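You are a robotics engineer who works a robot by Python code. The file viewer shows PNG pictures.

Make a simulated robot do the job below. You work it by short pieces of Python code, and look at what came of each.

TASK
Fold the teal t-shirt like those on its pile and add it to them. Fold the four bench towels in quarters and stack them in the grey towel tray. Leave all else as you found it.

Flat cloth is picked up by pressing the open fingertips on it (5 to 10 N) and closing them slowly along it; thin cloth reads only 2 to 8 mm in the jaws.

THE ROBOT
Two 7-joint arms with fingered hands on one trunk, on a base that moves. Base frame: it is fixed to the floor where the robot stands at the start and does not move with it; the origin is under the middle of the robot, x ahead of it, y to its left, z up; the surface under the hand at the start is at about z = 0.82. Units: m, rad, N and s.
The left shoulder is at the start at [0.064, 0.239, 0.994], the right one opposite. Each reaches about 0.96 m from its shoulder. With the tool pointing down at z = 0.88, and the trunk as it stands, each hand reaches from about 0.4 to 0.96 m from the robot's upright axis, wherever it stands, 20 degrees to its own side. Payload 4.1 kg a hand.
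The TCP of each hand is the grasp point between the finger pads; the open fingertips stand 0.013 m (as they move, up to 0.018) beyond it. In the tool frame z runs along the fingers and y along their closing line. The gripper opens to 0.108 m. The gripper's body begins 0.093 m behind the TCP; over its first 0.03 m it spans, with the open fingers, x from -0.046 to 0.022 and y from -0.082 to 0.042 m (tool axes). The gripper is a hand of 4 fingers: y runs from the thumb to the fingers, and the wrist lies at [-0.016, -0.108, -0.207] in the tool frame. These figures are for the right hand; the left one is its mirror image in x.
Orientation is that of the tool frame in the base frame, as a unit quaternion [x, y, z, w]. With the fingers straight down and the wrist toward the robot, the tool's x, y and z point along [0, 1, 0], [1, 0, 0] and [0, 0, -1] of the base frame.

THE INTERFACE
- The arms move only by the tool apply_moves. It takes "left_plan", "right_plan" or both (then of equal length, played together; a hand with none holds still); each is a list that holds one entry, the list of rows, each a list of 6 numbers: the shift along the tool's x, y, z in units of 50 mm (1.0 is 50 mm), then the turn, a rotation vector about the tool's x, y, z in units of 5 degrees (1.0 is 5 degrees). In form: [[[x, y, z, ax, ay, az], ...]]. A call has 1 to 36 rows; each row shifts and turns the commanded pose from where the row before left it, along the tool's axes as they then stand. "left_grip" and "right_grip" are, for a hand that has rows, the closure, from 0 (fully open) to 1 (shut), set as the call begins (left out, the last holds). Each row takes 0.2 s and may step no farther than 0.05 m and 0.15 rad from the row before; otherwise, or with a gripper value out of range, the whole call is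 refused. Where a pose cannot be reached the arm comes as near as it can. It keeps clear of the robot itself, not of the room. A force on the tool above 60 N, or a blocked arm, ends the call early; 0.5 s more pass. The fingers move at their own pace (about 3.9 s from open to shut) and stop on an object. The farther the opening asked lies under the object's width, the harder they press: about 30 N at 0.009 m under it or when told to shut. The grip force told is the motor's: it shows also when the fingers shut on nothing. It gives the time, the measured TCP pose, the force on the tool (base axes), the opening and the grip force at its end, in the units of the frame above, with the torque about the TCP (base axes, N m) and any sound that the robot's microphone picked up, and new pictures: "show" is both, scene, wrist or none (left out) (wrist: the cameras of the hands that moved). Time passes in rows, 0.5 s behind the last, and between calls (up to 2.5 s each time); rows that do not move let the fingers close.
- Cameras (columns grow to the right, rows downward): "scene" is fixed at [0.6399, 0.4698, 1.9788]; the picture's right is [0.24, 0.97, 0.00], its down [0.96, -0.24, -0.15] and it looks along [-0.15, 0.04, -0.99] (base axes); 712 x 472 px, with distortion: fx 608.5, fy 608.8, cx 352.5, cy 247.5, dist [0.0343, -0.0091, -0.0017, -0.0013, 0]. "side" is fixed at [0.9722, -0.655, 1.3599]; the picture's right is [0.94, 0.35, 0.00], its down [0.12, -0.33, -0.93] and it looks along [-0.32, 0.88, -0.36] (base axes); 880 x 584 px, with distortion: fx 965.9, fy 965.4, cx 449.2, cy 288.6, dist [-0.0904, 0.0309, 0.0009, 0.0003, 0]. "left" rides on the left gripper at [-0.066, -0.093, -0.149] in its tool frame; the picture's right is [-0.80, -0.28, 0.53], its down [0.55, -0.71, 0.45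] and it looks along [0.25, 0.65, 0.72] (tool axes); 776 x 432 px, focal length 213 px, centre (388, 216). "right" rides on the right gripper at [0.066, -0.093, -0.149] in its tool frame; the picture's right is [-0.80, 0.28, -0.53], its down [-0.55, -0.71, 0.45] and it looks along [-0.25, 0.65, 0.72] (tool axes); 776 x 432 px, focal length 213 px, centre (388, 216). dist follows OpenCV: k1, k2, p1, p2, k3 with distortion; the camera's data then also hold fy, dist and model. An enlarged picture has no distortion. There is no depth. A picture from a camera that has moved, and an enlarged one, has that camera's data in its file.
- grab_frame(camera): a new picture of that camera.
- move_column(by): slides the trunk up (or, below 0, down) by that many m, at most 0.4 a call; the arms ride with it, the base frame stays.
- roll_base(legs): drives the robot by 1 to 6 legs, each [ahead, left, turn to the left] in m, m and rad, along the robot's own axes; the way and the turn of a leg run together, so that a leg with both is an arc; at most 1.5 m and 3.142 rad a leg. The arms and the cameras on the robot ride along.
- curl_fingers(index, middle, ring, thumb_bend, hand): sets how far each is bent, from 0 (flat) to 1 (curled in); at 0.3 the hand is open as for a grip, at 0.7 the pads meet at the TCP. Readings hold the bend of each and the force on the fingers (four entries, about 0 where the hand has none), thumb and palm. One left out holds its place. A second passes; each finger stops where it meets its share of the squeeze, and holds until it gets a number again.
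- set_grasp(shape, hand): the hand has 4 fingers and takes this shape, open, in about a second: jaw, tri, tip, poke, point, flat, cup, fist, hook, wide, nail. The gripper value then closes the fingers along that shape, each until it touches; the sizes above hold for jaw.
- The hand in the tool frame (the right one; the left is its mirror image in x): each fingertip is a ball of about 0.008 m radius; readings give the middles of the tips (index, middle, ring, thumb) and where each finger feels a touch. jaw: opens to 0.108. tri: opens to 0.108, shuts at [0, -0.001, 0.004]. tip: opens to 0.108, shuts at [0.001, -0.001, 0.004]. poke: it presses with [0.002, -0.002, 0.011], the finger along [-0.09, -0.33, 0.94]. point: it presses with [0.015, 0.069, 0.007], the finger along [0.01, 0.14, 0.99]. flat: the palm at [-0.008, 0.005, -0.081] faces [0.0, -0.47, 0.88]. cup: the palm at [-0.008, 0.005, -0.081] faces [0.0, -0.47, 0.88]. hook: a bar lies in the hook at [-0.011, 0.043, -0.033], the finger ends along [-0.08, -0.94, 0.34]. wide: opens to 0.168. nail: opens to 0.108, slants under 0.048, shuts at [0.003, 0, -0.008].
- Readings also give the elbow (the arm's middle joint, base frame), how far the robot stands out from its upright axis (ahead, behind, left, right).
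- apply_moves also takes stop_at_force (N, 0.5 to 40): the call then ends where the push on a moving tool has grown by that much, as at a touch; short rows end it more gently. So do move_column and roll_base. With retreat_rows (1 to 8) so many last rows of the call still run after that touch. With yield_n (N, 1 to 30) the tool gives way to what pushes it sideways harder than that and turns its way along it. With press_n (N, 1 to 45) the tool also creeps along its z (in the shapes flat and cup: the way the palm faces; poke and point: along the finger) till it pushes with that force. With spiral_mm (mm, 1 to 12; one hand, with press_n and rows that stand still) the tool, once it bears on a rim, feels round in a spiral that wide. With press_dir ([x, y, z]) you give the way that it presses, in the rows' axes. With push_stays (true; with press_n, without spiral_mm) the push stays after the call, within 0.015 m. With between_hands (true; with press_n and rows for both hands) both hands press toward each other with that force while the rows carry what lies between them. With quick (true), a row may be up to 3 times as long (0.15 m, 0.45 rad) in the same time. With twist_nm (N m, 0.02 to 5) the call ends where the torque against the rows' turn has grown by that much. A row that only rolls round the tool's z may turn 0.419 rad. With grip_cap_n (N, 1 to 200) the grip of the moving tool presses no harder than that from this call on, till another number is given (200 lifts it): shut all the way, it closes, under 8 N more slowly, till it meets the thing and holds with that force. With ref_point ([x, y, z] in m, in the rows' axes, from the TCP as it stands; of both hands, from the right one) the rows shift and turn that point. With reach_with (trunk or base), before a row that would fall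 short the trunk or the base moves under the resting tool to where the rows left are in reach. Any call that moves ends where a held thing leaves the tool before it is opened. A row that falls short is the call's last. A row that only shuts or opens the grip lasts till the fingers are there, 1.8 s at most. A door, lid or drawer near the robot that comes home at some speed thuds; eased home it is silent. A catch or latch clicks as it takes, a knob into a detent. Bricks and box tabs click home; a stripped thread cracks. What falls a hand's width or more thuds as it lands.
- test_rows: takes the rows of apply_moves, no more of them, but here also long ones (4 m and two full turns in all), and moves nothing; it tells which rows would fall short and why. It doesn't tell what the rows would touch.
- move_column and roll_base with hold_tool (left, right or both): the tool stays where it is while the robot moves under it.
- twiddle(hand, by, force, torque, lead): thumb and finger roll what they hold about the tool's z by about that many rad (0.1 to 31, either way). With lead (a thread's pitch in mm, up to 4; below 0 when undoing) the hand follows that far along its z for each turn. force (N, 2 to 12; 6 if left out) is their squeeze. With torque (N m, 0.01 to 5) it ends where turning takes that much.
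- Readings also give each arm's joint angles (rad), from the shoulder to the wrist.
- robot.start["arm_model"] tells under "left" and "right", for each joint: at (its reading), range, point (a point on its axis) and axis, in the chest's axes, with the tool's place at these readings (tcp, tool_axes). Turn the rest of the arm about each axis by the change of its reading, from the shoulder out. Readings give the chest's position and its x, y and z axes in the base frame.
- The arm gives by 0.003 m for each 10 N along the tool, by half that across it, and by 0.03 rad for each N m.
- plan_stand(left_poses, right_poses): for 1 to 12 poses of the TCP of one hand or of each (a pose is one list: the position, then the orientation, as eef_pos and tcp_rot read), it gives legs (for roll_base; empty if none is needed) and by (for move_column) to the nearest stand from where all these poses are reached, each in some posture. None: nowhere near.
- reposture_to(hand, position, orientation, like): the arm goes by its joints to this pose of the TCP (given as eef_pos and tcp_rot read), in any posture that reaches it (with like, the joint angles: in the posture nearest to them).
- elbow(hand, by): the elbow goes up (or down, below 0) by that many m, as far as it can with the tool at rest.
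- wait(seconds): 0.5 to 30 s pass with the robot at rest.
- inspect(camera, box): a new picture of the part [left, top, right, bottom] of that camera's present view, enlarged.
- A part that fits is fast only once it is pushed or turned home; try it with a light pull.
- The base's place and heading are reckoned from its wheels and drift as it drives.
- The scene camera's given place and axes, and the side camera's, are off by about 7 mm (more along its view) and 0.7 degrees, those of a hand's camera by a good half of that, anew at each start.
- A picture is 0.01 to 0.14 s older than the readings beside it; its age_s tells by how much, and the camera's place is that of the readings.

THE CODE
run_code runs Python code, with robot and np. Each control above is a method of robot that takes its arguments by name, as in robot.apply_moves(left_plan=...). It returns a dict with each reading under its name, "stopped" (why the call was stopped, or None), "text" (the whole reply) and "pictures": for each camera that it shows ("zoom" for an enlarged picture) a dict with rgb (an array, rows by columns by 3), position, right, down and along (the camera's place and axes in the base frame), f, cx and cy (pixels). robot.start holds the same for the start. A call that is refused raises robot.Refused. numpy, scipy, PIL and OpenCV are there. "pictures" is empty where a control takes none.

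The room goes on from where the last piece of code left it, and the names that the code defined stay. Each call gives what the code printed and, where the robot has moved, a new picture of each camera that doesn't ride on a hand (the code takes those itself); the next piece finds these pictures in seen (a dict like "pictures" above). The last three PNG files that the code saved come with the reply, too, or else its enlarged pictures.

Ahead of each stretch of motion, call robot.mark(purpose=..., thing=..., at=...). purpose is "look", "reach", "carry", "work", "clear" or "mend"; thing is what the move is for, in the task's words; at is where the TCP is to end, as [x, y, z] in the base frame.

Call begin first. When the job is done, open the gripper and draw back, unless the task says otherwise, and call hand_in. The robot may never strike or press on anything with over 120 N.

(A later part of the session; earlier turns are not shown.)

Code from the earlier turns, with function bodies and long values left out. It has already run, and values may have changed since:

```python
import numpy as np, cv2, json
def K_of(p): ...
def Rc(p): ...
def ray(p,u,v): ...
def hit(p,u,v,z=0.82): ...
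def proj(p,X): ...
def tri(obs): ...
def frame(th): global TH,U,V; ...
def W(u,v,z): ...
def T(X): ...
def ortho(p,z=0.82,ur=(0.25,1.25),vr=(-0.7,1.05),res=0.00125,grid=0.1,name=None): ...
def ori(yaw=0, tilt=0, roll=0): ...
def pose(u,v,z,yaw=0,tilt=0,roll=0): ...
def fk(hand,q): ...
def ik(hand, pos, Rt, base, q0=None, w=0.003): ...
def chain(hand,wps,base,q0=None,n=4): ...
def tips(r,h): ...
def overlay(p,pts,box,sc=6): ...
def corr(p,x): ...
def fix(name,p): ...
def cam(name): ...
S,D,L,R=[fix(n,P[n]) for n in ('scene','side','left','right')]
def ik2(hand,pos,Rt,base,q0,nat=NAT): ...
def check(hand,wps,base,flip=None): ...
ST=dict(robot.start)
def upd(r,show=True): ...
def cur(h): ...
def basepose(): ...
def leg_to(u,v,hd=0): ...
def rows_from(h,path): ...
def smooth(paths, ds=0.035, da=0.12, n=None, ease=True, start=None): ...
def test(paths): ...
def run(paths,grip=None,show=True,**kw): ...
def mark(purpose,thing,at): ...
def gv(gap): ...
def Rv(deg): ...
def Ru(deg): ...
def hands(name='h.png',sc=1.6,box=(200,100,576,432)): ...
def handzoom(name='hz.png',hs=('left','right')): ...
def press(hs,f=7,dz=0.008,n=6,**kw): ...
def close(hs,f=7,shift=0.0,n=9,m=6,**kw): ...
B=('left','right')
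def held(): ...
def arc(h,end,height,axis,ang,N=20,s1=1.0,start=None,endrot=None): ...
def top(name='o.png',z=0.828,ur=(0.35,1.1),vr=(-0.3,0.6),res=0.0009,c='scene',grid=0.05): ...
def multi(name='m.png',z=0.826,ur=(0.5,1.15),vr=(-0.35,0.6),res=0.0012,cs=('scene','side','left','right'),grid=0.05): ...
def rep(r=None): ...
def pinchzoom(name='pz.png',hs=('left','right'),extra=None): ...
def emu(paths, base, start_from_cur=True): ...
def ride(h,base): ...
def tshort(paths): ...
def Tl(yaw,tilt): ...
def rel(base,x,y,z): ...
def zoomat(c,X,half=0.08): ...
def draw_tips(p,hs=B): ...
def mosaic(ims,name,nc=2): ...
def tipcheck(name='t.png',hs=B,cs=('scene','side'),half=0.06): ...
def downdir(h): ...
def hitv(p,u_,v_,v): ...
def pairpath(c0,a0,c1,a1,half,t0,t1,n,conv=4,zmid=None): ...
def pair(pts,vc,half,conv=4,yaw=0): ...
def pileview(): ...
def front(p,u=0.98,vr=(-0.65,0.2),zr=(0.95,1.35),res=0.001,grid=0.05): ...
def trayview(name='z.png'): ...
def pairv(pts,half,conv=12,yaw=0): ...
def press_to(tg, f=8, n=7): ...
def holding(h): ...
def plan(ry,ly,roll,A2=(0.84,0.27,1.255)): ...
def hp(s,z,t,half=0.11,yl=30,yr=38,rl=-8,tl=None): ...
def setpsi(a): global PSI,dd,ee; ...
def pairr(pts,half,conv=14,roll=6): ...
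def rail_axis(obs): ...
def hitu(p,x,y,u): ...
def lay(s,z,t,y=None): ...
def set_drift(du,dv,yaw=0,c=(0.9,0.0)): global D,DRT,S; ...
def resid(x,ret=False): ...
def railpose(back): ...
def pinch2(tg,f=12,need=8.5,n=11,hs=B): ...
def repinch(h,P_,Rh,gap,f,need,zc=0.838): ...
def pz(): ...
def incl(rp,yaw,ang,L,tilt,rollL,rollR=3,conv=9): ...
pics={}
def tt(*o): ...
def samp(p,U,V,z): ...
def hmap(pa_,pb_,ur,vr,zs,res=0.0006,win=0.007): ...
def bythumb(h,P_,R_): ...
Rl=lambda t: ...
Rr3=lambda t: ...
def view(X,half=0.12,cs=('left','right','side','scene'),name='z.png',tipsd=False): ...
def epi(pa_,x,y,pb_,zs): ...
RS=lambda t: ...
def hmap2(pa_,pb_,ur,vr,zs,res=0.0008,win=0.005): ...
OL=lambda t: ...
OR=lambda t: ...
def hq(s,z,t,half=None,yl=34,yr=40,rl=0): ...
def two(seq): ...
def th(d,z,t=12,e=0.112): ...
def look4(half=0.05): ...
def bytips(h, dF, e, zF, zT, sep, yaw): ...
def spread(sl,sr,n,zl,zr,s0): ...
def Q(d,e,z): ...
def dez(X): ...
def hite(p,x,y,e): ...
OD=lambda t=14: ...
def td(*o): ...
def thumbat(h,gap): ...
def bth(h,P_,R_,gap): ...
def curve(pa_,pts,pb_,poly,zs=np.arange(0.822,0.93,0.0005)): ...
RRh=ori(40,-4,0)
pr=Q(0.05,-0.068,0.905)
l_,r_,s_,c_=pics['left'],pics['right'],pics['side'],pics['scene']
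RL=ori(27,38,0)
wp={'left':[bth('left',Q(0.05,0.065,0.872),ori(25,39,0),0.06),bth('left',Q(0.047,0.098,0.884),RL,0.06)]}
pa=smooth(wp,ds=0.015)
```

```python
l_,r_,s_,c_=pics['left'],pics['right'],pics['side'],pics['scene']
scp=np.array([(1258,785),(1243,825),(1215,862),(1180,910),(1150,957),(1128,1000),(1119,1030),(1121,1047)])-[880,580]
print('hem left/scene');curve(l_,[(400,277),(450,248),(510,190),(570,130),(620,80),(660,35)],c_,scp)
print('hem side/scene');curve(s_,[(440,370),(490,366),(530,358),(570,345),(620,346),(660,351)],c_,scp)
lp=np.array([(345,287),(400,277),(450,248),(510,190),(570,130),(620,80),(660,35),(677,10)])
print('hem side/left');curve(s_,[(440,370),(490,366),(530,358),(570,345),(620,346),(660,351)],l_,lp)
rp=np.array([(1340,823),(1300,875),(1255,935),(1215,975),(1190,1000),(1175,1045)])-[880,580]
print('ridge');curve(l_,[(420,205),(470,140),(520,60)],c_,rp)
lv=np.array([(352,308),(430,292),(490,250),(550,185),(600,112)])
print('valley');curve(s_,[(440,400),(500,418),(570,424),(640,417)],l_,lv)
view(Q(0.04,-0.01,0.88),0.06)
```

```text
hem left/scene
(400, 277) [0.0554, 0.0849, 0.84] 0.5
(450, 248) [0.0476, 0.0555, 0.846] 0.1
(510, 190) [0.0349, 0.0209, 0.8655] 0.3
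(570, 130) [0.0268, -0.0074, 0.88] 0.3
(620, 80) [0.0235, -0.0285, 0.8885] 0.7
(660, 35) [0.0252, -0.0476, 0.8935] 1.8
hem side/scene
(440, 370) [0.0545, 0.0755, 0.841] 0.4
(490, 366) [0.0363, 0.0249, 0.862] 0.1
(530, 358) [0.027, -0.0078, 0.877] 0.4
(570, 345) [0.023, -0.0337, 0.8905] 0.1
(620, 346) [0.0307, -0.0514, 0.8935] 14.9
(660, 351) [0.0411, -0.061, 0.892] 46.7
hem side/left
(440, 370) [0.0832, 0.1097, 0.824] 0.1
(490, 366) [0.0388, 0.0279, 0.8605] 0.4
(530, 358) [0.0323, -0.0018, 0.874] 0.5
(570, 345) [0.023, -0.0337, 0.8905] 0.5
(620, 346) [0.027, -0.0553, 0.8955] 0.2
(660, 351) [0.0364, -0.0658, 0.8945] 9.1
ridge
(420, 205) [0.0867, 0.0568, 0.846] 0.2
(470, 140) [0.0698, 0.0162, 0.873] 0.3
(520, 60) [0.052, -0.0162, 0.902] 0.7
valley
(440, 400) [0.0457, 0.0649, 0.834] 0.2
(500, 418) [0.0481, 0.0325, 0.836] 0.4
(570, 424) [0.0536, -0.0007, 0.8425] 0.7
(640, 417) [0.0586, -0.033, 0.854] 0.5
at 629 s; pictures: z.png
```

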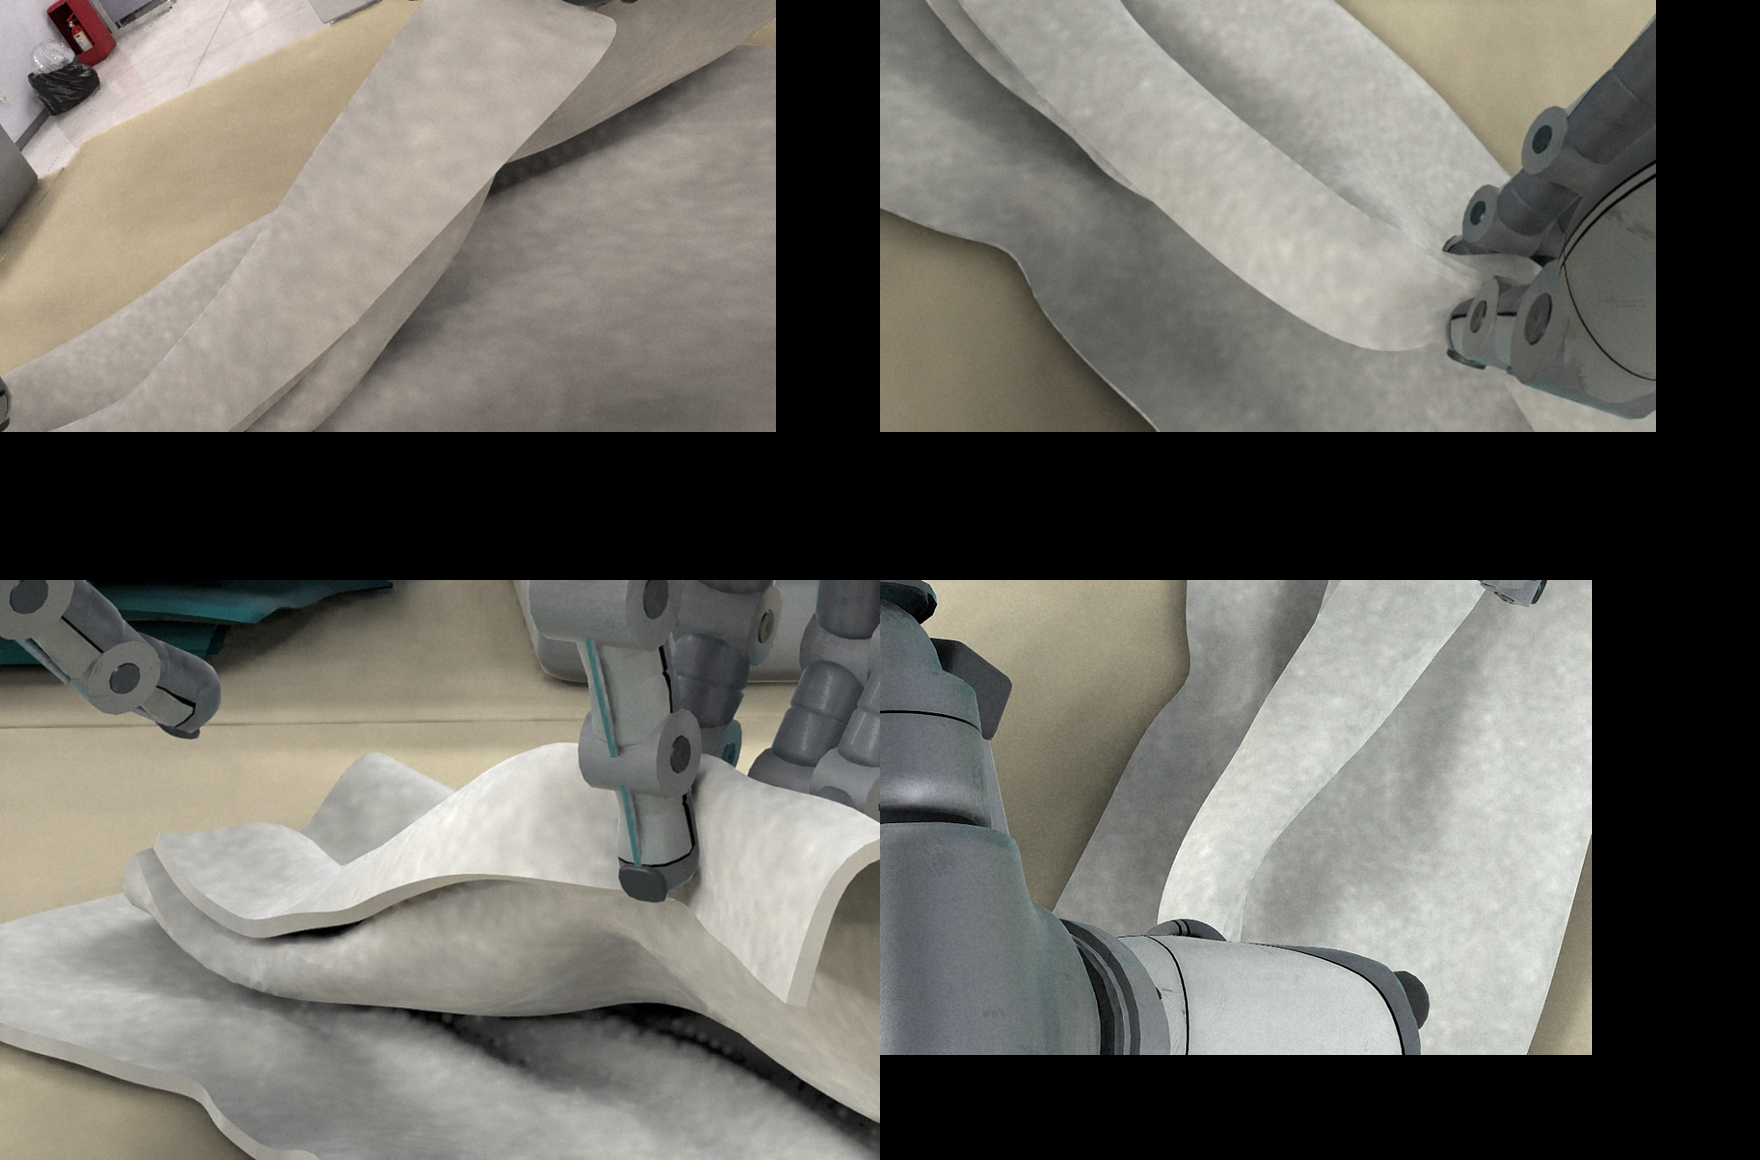

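```python
mark('mend','white towel',Q(0.03,0.025,0.9))
RL=ori(24,40,0);RRh=ori(40,-12,0)
wp={'right':[(Q(0.062,-0.068,0.922),ori(40,-9,0)),(Q(0.072,-0.068,0.932),RRh)],
    'left':[bth('left',Q(0.02,0.065,0.895),RL,0.05),bth('left',Q(0.012,0.028,0.878),RL,0.05)]}
pa=smooth(wp,ds=0.025)
if tshort(pa): r=run(pa,grip={'left':gv(0.05)})
print([dez(x).tolist() for x in tips(ST,'left')])
view(Q(0.06,0.01,0.895),0.08)
```

```text
5 every row is in reach
t 630.8 stopped None
  l [0.727  0.2482 0.9022] F [ 0.2 -0.5  2.9] gap 0.0491 sep 0.0651 0.0657 lowtip 0.8708 elb [0.49 0.49 1.1 ] q [ 0.7 -0.  -1.7  1.2 -0.4 -1.9  2.1]
  r [0.8076 0.1962 0.9317] F [-1.  -1.3 -0.7] gap 0.0 sep 0.0151 0.0139 lowtip 0.9185 elb [ 0.51 -0.09  1.17] q [ 0.7  0.6 -1.   1.7  0.8 -1.2  0.3]
[[0.0604, 0.008, 0.9197], [0.0637, 0.0255, 0.9205], [0.0645, 0.0445, 0.9235], [0.0126, 0.0284, 0.8788]]
at 631 s; pictures: scene, side, z.png
```

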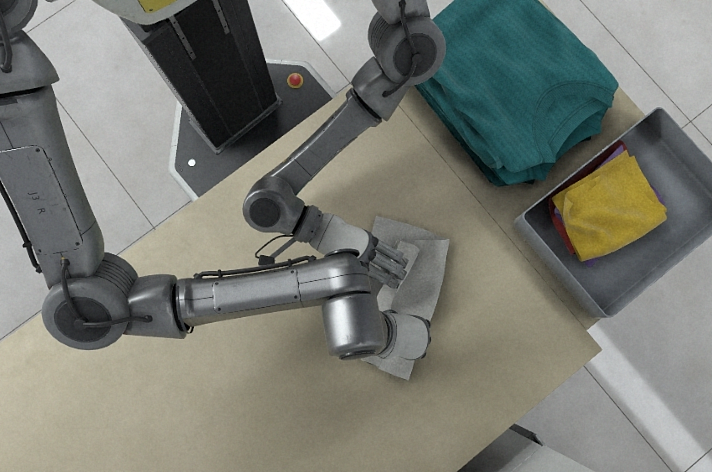

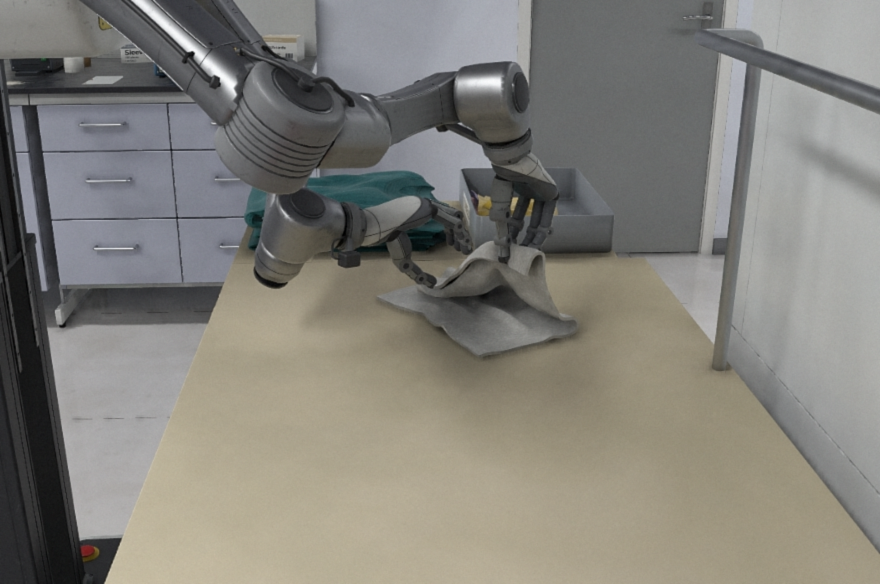

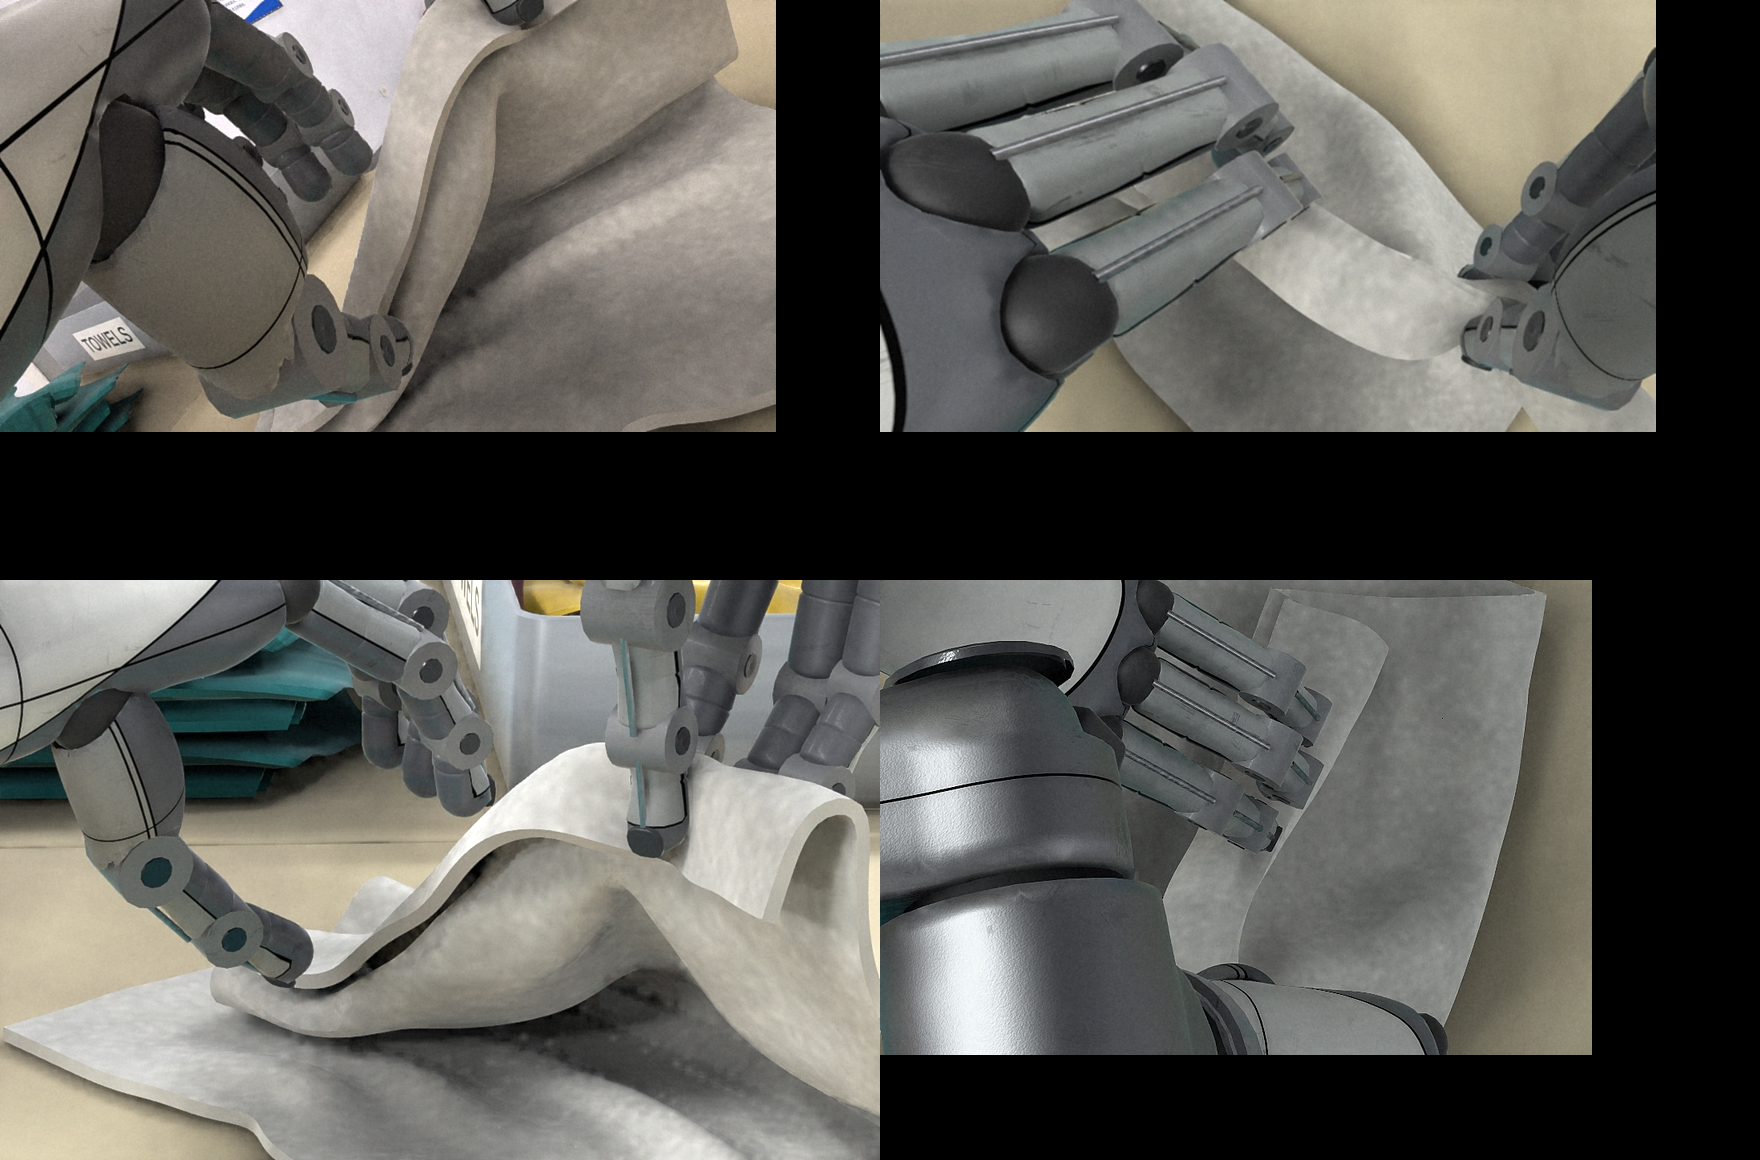

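```python
l_,r_,s_,c_=pics['left'],pics['right'],pics['side'],pics['scene']
lp=np.array([(385,312),(400,275),(418,225),(430,170),(443,115),(465,72),(490,47),(520,30)])
print('hem lower edge');curve(s_,[(330,407),(370,378),(410,347),(450,305),(490,270),(530,257),(570,260)],l_,lp,zs=np.arange(0.83,0.96,0.0005))
lv=np.array([(375,428),(410,370),(450,295),(480,225),(495,160),(497,100)])
print('valley silhouette');curve(s_,[(340,457),(420,450),(500,443),(560,422),(610,395)],l_,lv,zs=np.arange(0.825,0.96,0.0005))
rp=np.array([(1388,650),(1345,740),(1305,810),(1265,870),(1243,925),(1240,955)])-[880,580]
print('ridge');curve(l_,[(345,305),(365,220),(390,130),(415,50)],c_,rp,zs=np.arange(0.825,0.96,0.0005))
print([dez(x).tolist() for x in tips(ST,'right')])
view(Q(0.05,0.0,0.89),0.04,cs=('left','side'))
```

```text
hem lower edge
(330, 407) [0.0336, 0.0269, 0.8625] 45.3
(370, 378) [0.0513, 0.0304, 0.866] 10.1
(410, 347) [0.0532, 0.0158, 0.879] 0.1
(450, 305) [0.0474, -0.0068, 0.899] 0.1
(490, 270) [0.0473, -0.0227, 0.9135] 0.6
(530, 257) [0.0333, -0.0533, 0.9285] 0.1
(570, 260) [0.0688, -0.0312, 0.914] 0.1
valley silhouette
(340, 457) [0.0619, 0.0551, 0.832] 0.2
(420, 450) [0.0724, 0.0324, 0.8385] 0.3
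(500, 443) [0.0844, 0.0117, 0.844] 0.2
(560, 422) [0.0884, -0.0086, 0.8555] 0.3
(610, 395) [0.092, -0.0247, 0.8675] 0.5
ridge
(345, 305) [0.0896, 0.0509, 0.8645] 1.2
(365, 220) [0.0802, 0.0206, 0.893] 1.0
(390, 130) [0.0698, -0.0088, 0.919] 3.0
(415, 50) [0.0683, -0.0332, 0.938] 1.5
[[0.0726, -0.0568, 0.9267], [0.0733, -0.0777, 0.9265], [0.0749, -0.0945, 0.9303], [0.0593, -0.0686, 0.9317]]
at 631 s; pictures: z.png
```

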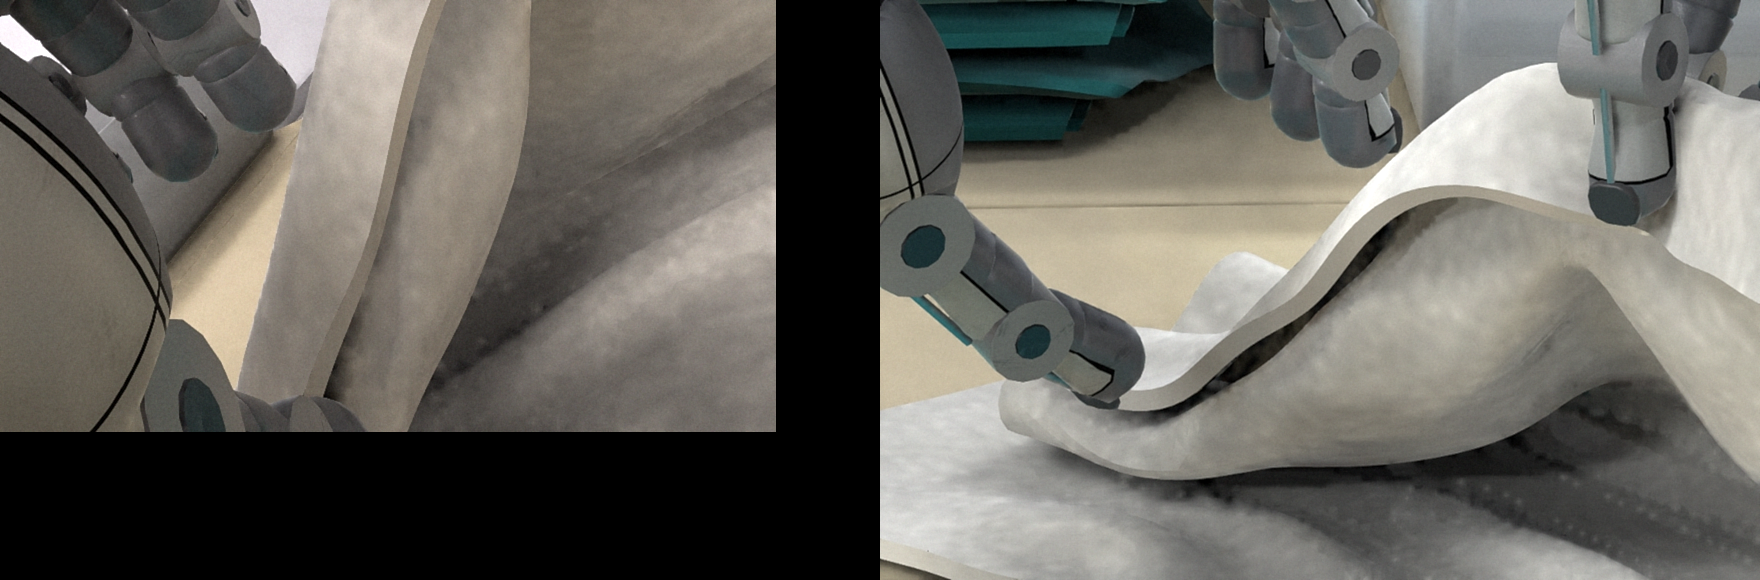

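```python
mark('mend','white towel',Q(0.033,-0.072,0.895))
RL=ori(28,40,0);RRh=ori(54,-5,0)
wp={'right':[(Q(0.052,-0.07,0.917),ori(47,-8,0)),(Q(0.030,-0.072,0.895),RRh)],
    'left':[bth('left',Q(-0.006,0.022,0.868),RL,0.05),bth('left',Q(-0.015,0.015,0.856),RL,0.05)]}
pa=smooth(wp,ds=0.02)
if tshort(pa): r=run(pa)
print([dez(x).tolist() for x in tips(ST,'left')])
view(Q(0.03,0.0,0.87),0.07)
```

```text
5 every row is in reach
t 632.5 stopped None
  l [0.7116 0.2231 0.8792] F [ 0.2 -0.8  2.8] gap 0.0491 sep 0.0651 0.0657 lowtip 0.8480 elb [0.46 0.45 1.09] q [ 0.7 -0.1 -1.7  1.  -0.4 -1.9  2.2]
  r [0.7762 0.1691 0.8952] F [-1.1 -1.9  1.7] gap 0.0 sep 0.0142 0.0130 lowtip 0.8821 elb [ 0.48 -0.13  1.16] q [ 0.6  0.7 -1.   1.7  0.9 -0.9  0. ]
[[0.0343, -0.0024, 0.8965], [0.0365, 0.0153, 0.8973], [0.0362, 0.0344, 0.9004], [-0.0149, 0.0153, 0.856]]
at 632 s; pictures: scene, side, z.png
```

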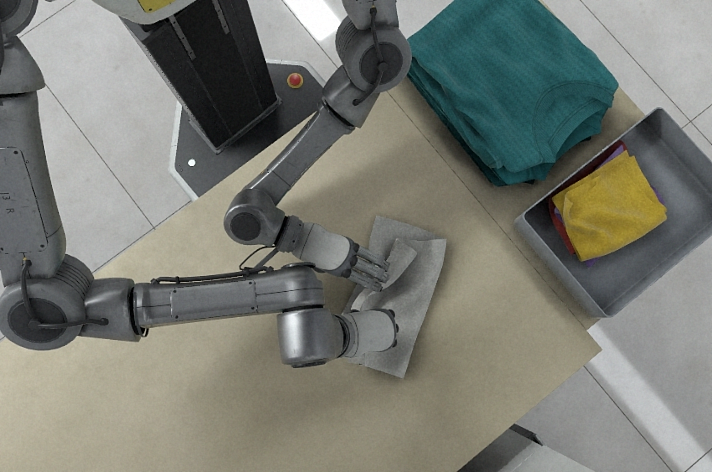

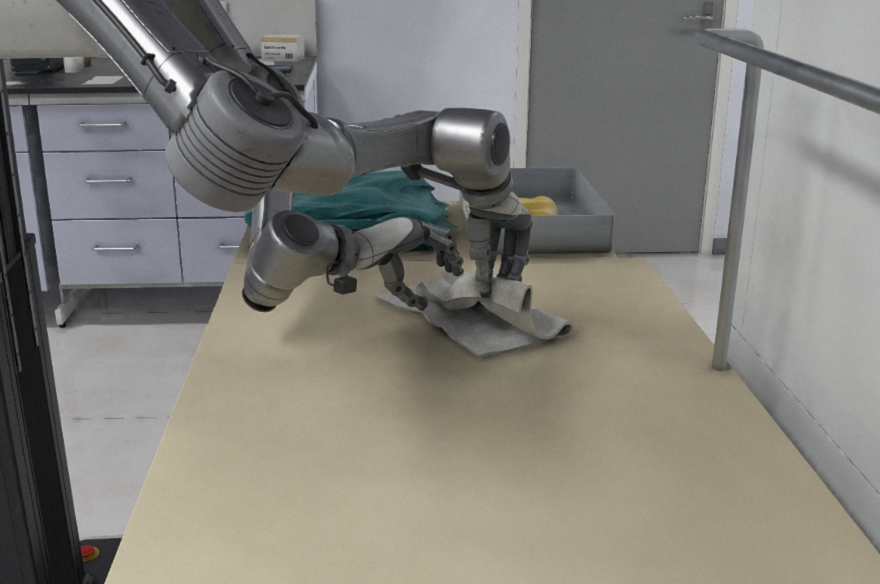

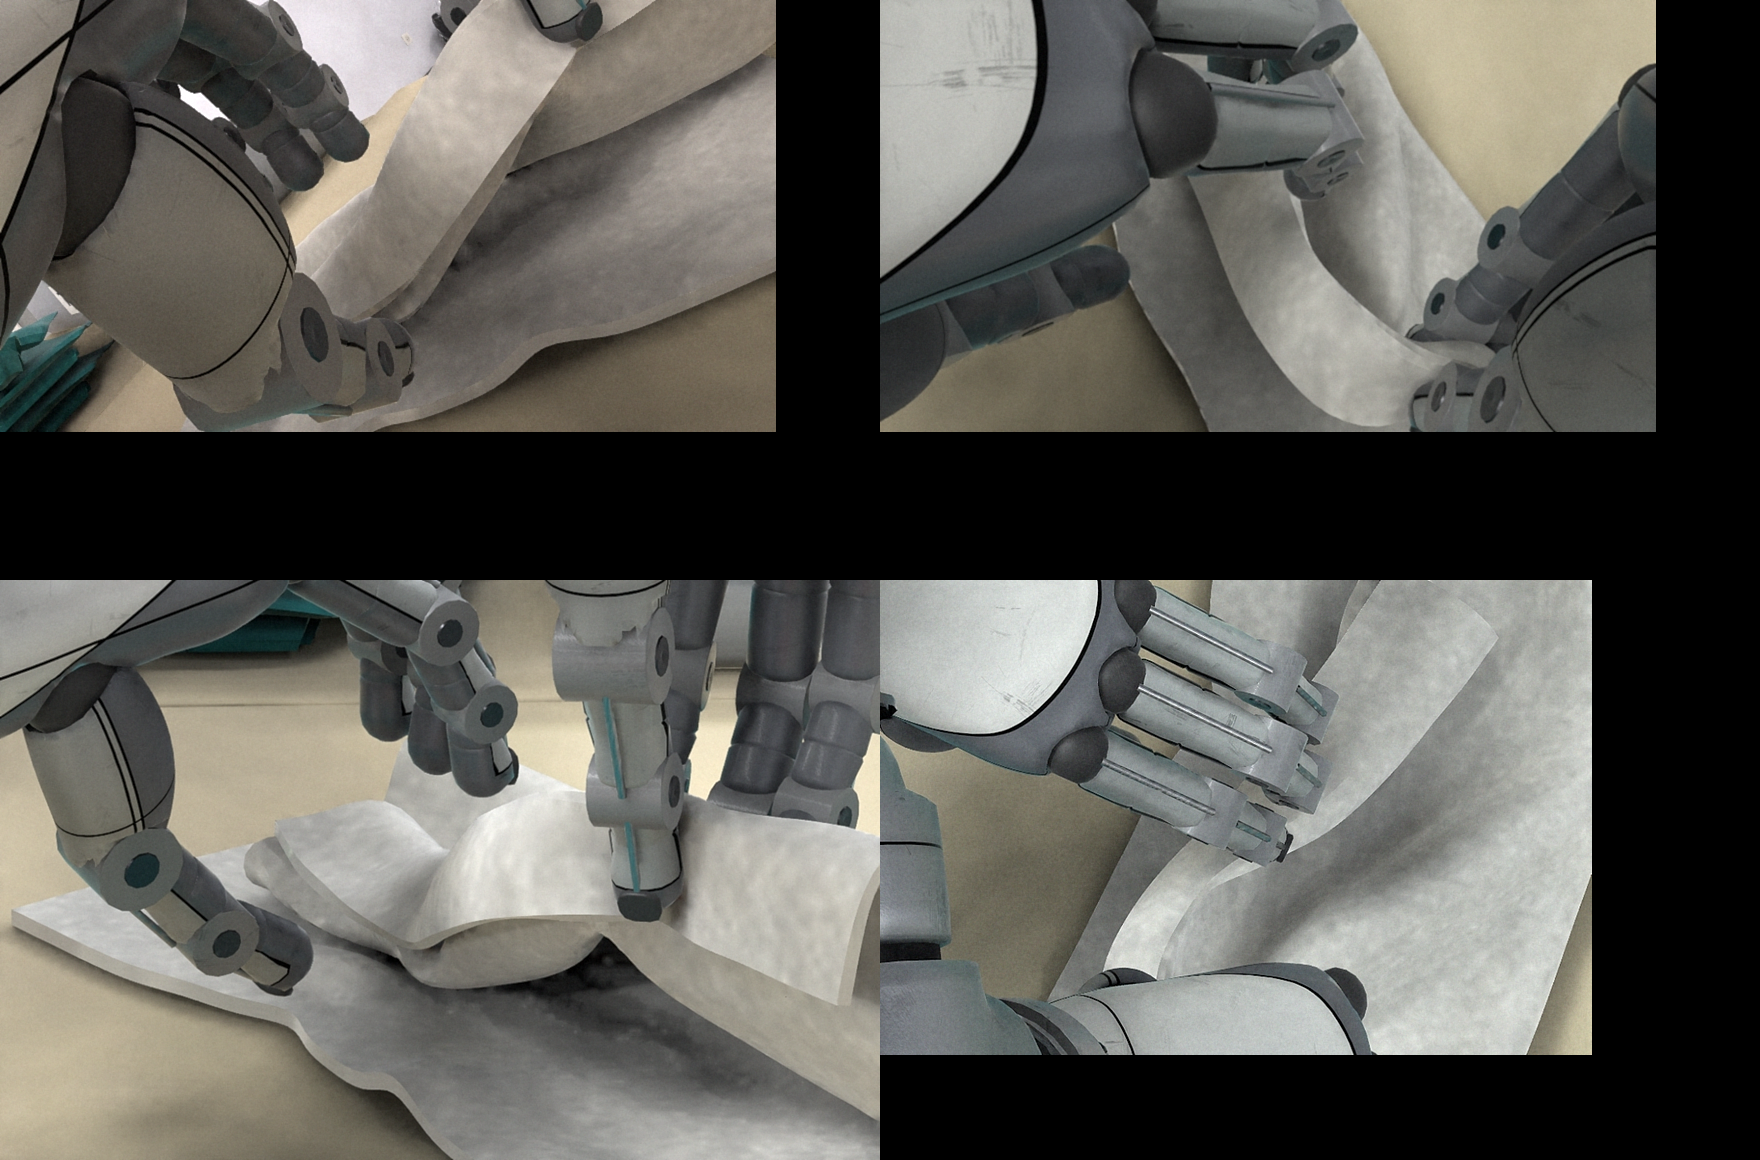

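```python
l_,r_,s_,c_=pics['left'],pics['right'],pics['side'],pics['scene']
lp=np.array([(378,305),(410,278),(445,228),(490,172),(530,118),(560,70),(576,47)])
print('hem side/left');curve(s_,[(412,368),(440,355),(480,340),(540,335),(590,338)],l_,lp,zs=np.arange(0.83,0.96,0.0005))
scp=np.array([(1338,635),(1322,665),(1200,838),(1160,872),(1125,915),(1108,950),(1106,975)])-[880,580]
print('hem left/scene');curve(l_,[(410,278),(445,228),(490,172),(530,118)],c_,scp)
rpp=np.array([(1190,180),(1215,240),(1235,295),(1270,360),(1315,408),(1360,426),(1400,425)])-[880,0]
print('hem right/left');curve(r_,[(1215-880,240),(1235-880,295),(1270-880,360),(1315-880,408)],l_,lp,zs=np.arange(0.83,0.96,0.0005))
lv=np.array([(405,320),(435,290),(465,235),(500,180),(520,150)])
print('valley silhouette');curve(s_,[(420,402),(480,408),(540,398),(580,378)],l_,lv,zs=np.arange(0.825,0.96,0.0005))
rp=np.array([(1497,637),(1430,730),(1360,800),(1295,850),(1215,880),(1175,920),(1158,975)])-[880,580]
print('ridge');curve(l_,[(335,250),(372,185),(400,130),(440,60)],c_,rp,zs=np.arange(0.825,0.96,0.0005))
print([dez(x).tolist() for x in tips(ST,'right')])
```

```text
hem side/left
(412, 368) [0.0251, 0.0056, 0.8495] 5.8
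(440, 355) [0.0235, -0.0065, 0.857] 0.2
(480, 340) [0.006, -0.0404, 0.8755] 0.1
(540, 335) [0.0096, -0.0573, 0.881] 0.1
(590, 338) [0.0209, -0.0622, 0.879] 0.0
hem left/scene
(410, 278) [0.0249, 0.0056, 0.8515] 0.2
(445, 228) [0.0164, -0.0138, 0.8625] 1.0
(490, 172) [0.0064, -0.0341, 0.873] 1.8
(530, 118) [0.0032, -0.0509, 0.8805] 0.7
hem right/left
(335, 240) [0.0188, 0.0064, 0.854] 0.1
(355, 295) [0.0073, -0.013, 0.8655] 0.2
(390, 360) [-0.0015, -0.0346, 0.876] 0.6
(435, 408) [-0.0038, -0.0521, 0.884] 0.6
valley silhouette
(420, 402) [0.0398, 0.0193, 0.8325] 0.8
(480, 408) [0.0455, 0.0033, 0.8345] 0.0
(540, 398) [0.0514, -0.0121, 0.8405] 0.3
(580, 378) [0.0423, -0.0361, 0.8555] 0.1
ridge
(335, 250) [0.0751, 0.0341, 0.8555] 1.6
(372, 185) [0.0541, 0.0027, 0.875] 1.2
(400, 130) [0.0318, -0.0188, 0.891] 1.7
(440, 60) [0.0203, -0.041, 0.904] 2.3
[[0.0294, -0.0611, 0.8905], [0.0352, -0.0813, 0.8901], [0.0404, -0.0973, 0.8938], [0.0192, -0.0743, 0.8934]]
at 632 s; pictures: none, as the robot has not moved
```

```python
mark('mend','white towel',Q(0.02,-0.008,0.875))
RL=ori(42,42,0);RRh=ori(52,-5,16)
print(T(RRh.apply([0,0,-1])))
wp={'right':[(Q(0.030,-0.072,0.897),RRh)],
    'left':[bth('left',Q(-0.008,-0.01,0.848),RL,0.05)]}
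pa=smooth(wp,ds=0.02)
def ext(pa,more):
    return {h:pa[h]+more.get(h,[pa[h][-1]]*len(next(iter(more.values())))) for h in pa}
more={'left':[bth('left',Q(0.012,-0.01,0.848),RL,0.05),bth('left',Q(0.028,-0.01,0.852),RL,0.05),bth('left',Q(0.03,-0.01,0.87),RL,0.05),bth('left',Q(0.03,-0.01,0.872),RL,0.0)]}
print(tshort(ext(pa,more)))
```

```text
[ 0.2688 -0.1037  0.9576]
8 left hand would fall short: row 2, 3, 4 (row 2: the arm would meet the robot's body; short by 0.005 m and 0.052 rad; the last pose is in reach with the trunk moved by -0.65 m; with reach_with the robot looks for a place from which the rows are in reach)
False
at 632 s; pictures: scene, side
```

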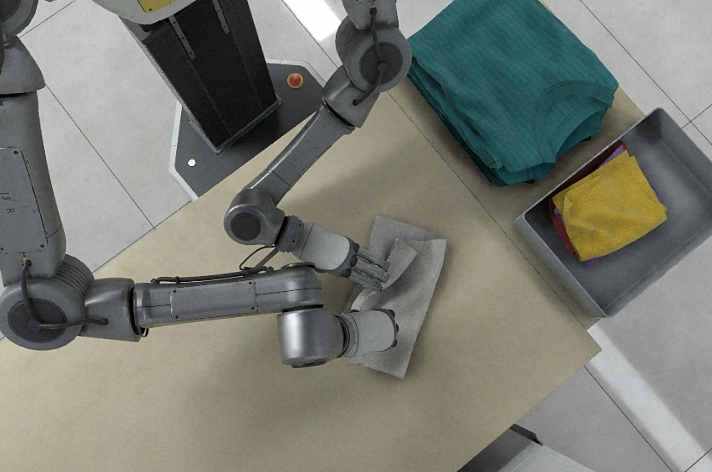

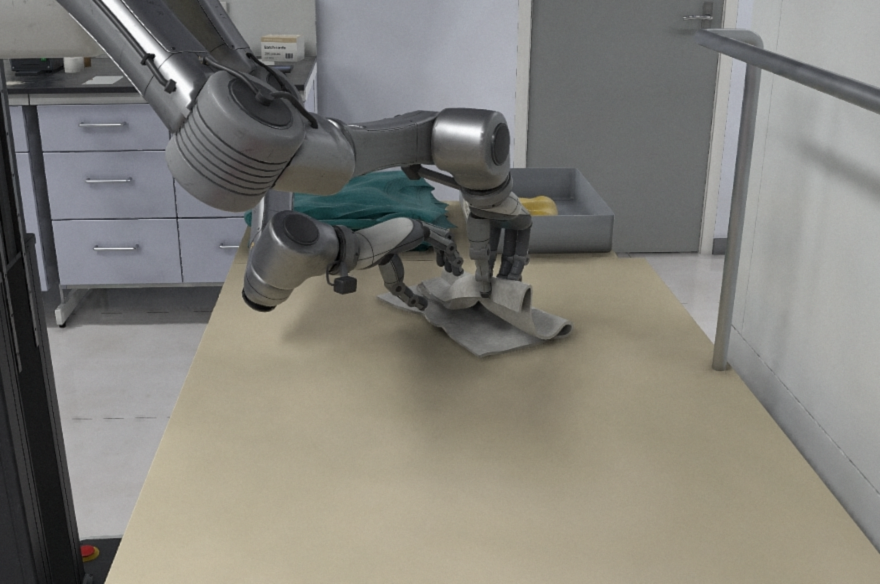

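```python
import io,contextlib
def quiet(f,*a,**k):
    b=io.StringIO()
    with contextlib.redirect_stdout(b): v=f(*a,**k)
    return v,b.getvalue()
for y,t,ro in [(36,40,0),(32,40,0),(28,42,0),(36,40,-10),(32,40,-10)]:
    RL=ori(y,t,ro)
    wp={'right':[(Q(0.030,-0.072,0.897),RRh)],'left':[bth('left',Q(-0.006,-0.01,0.848),RL,0.05)]}
    pa=smooth(wp,ds=0.02)
    more={'left':[bth('left',Q(0.012,-0.01,0.848),RL,0.05),bth('left',Q(0.028,-0.01,0.852),RL,0.05),bth('left',Q(0.03,-0.01,0.87),RL,0.05),bth('left',Q(0.03,-0.01,0.872),RL,0.0)]}
    print(y,t,ro,quiet(tshort,ext(pa,more))[1][:200])
```

```text
36 40 0 8 left hand would fall short: row 3 (row 3: the arm would meet the robot's body; short by 0.006 m and 0.035 rad; the last pose is in reach with the trunk moved by -0.05 m; with reach_with the robot lo
32 40 0 8 every row is in reach

28 42 0 8 every row is in reach

36 40 -10 8 every row is in reach

32 40 -10 8 every row is in reach
at 632 s; pictures: scene, side
```

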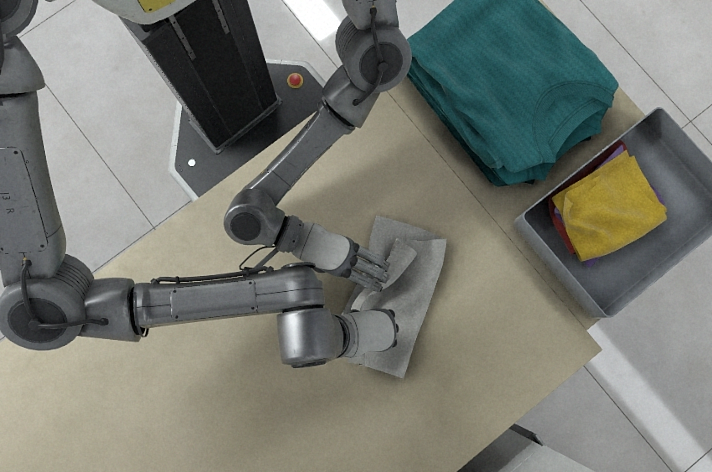

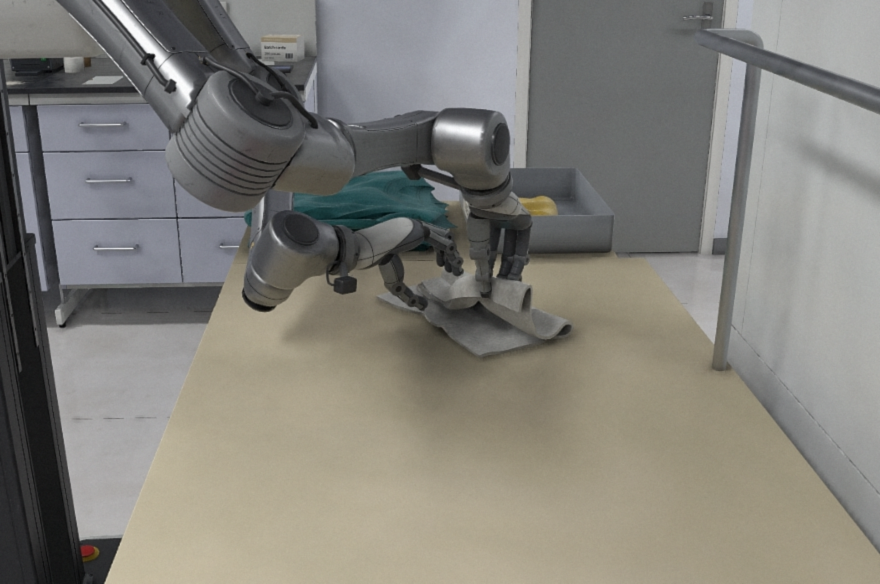

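```python
X,res=tri([(D,258,308),(S,240,238)]);print(T(X),res)
o=T(np.array(D['position']));rr=T(ray(D,258,310))
for v in (0.05,0.1,0.14): print(np.round(o+rr*(v-o[1])/rr[1],3))
```

```text
[0.4986 0.0979 0.8965] [0.0201 0.0201]
[0.484 0.05  0.918]
[0.479 0.1   0.898]
[0.475 0.14  0.882]
at 632 s; pictures: none, as the robot has not moved
```

```python
RL=ori(34,40,-8)
wp={'right':[(Q(0.030,-0.072,0.897),RRh),(Q(0.030,-0.072,0.897),RRh)],'left':[bth('left',Q(-0.008,-0.008,0.847),RL,0.05),bth('left',Q(0.008,-0.009,0.846),RL,0.05)]}
pa=smooth(wp,ds=0.015)
if tshort(pa): r=run(pa)
for h in B: print([dez(x).tolist() for x in tips(ST,h)])
view(Q(0.02,-0.01,0.865),0.055)
```

```text
5 every row is in reach
t 634.7 stopped None
  l [0.7419 0.2199 0.8706] F [ 0.2 -0.5  4. ] gap 0.0491 sep 0.0651 0.0657 lowtip 0.8389 elb [0.46 0.44 1.09] q [ 0.7 -0.2 -1.7  0.9 -0.4 -1.8  2.3]
  r [0.7764 0.1687 0.897 ] F [-0.7  0.3  0.7] gap 0.0 sep 0.0142 0.0130 lowtip 0.8802 elb [ 0.49 -0.13  1.18] q [ 0.7  0.7 -0.9  1.6  1.3 -0.9 -0.1]
[[0.0577, -0.0197, 0.889], [0.0595, -0.0021, 0.8879], [0.0588, 0.0172, 0.8889], [0.0081, -0.0077, 0.8469]]
[[0.0297, -0.0607, 0.8954], [0.034, -0.0802, 0.8892], [0.0383, -0.0969, 0.8882], [0.0188, -0.0736, 0.8957]]
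at 635 s; pictures: scene, side, z.png
```

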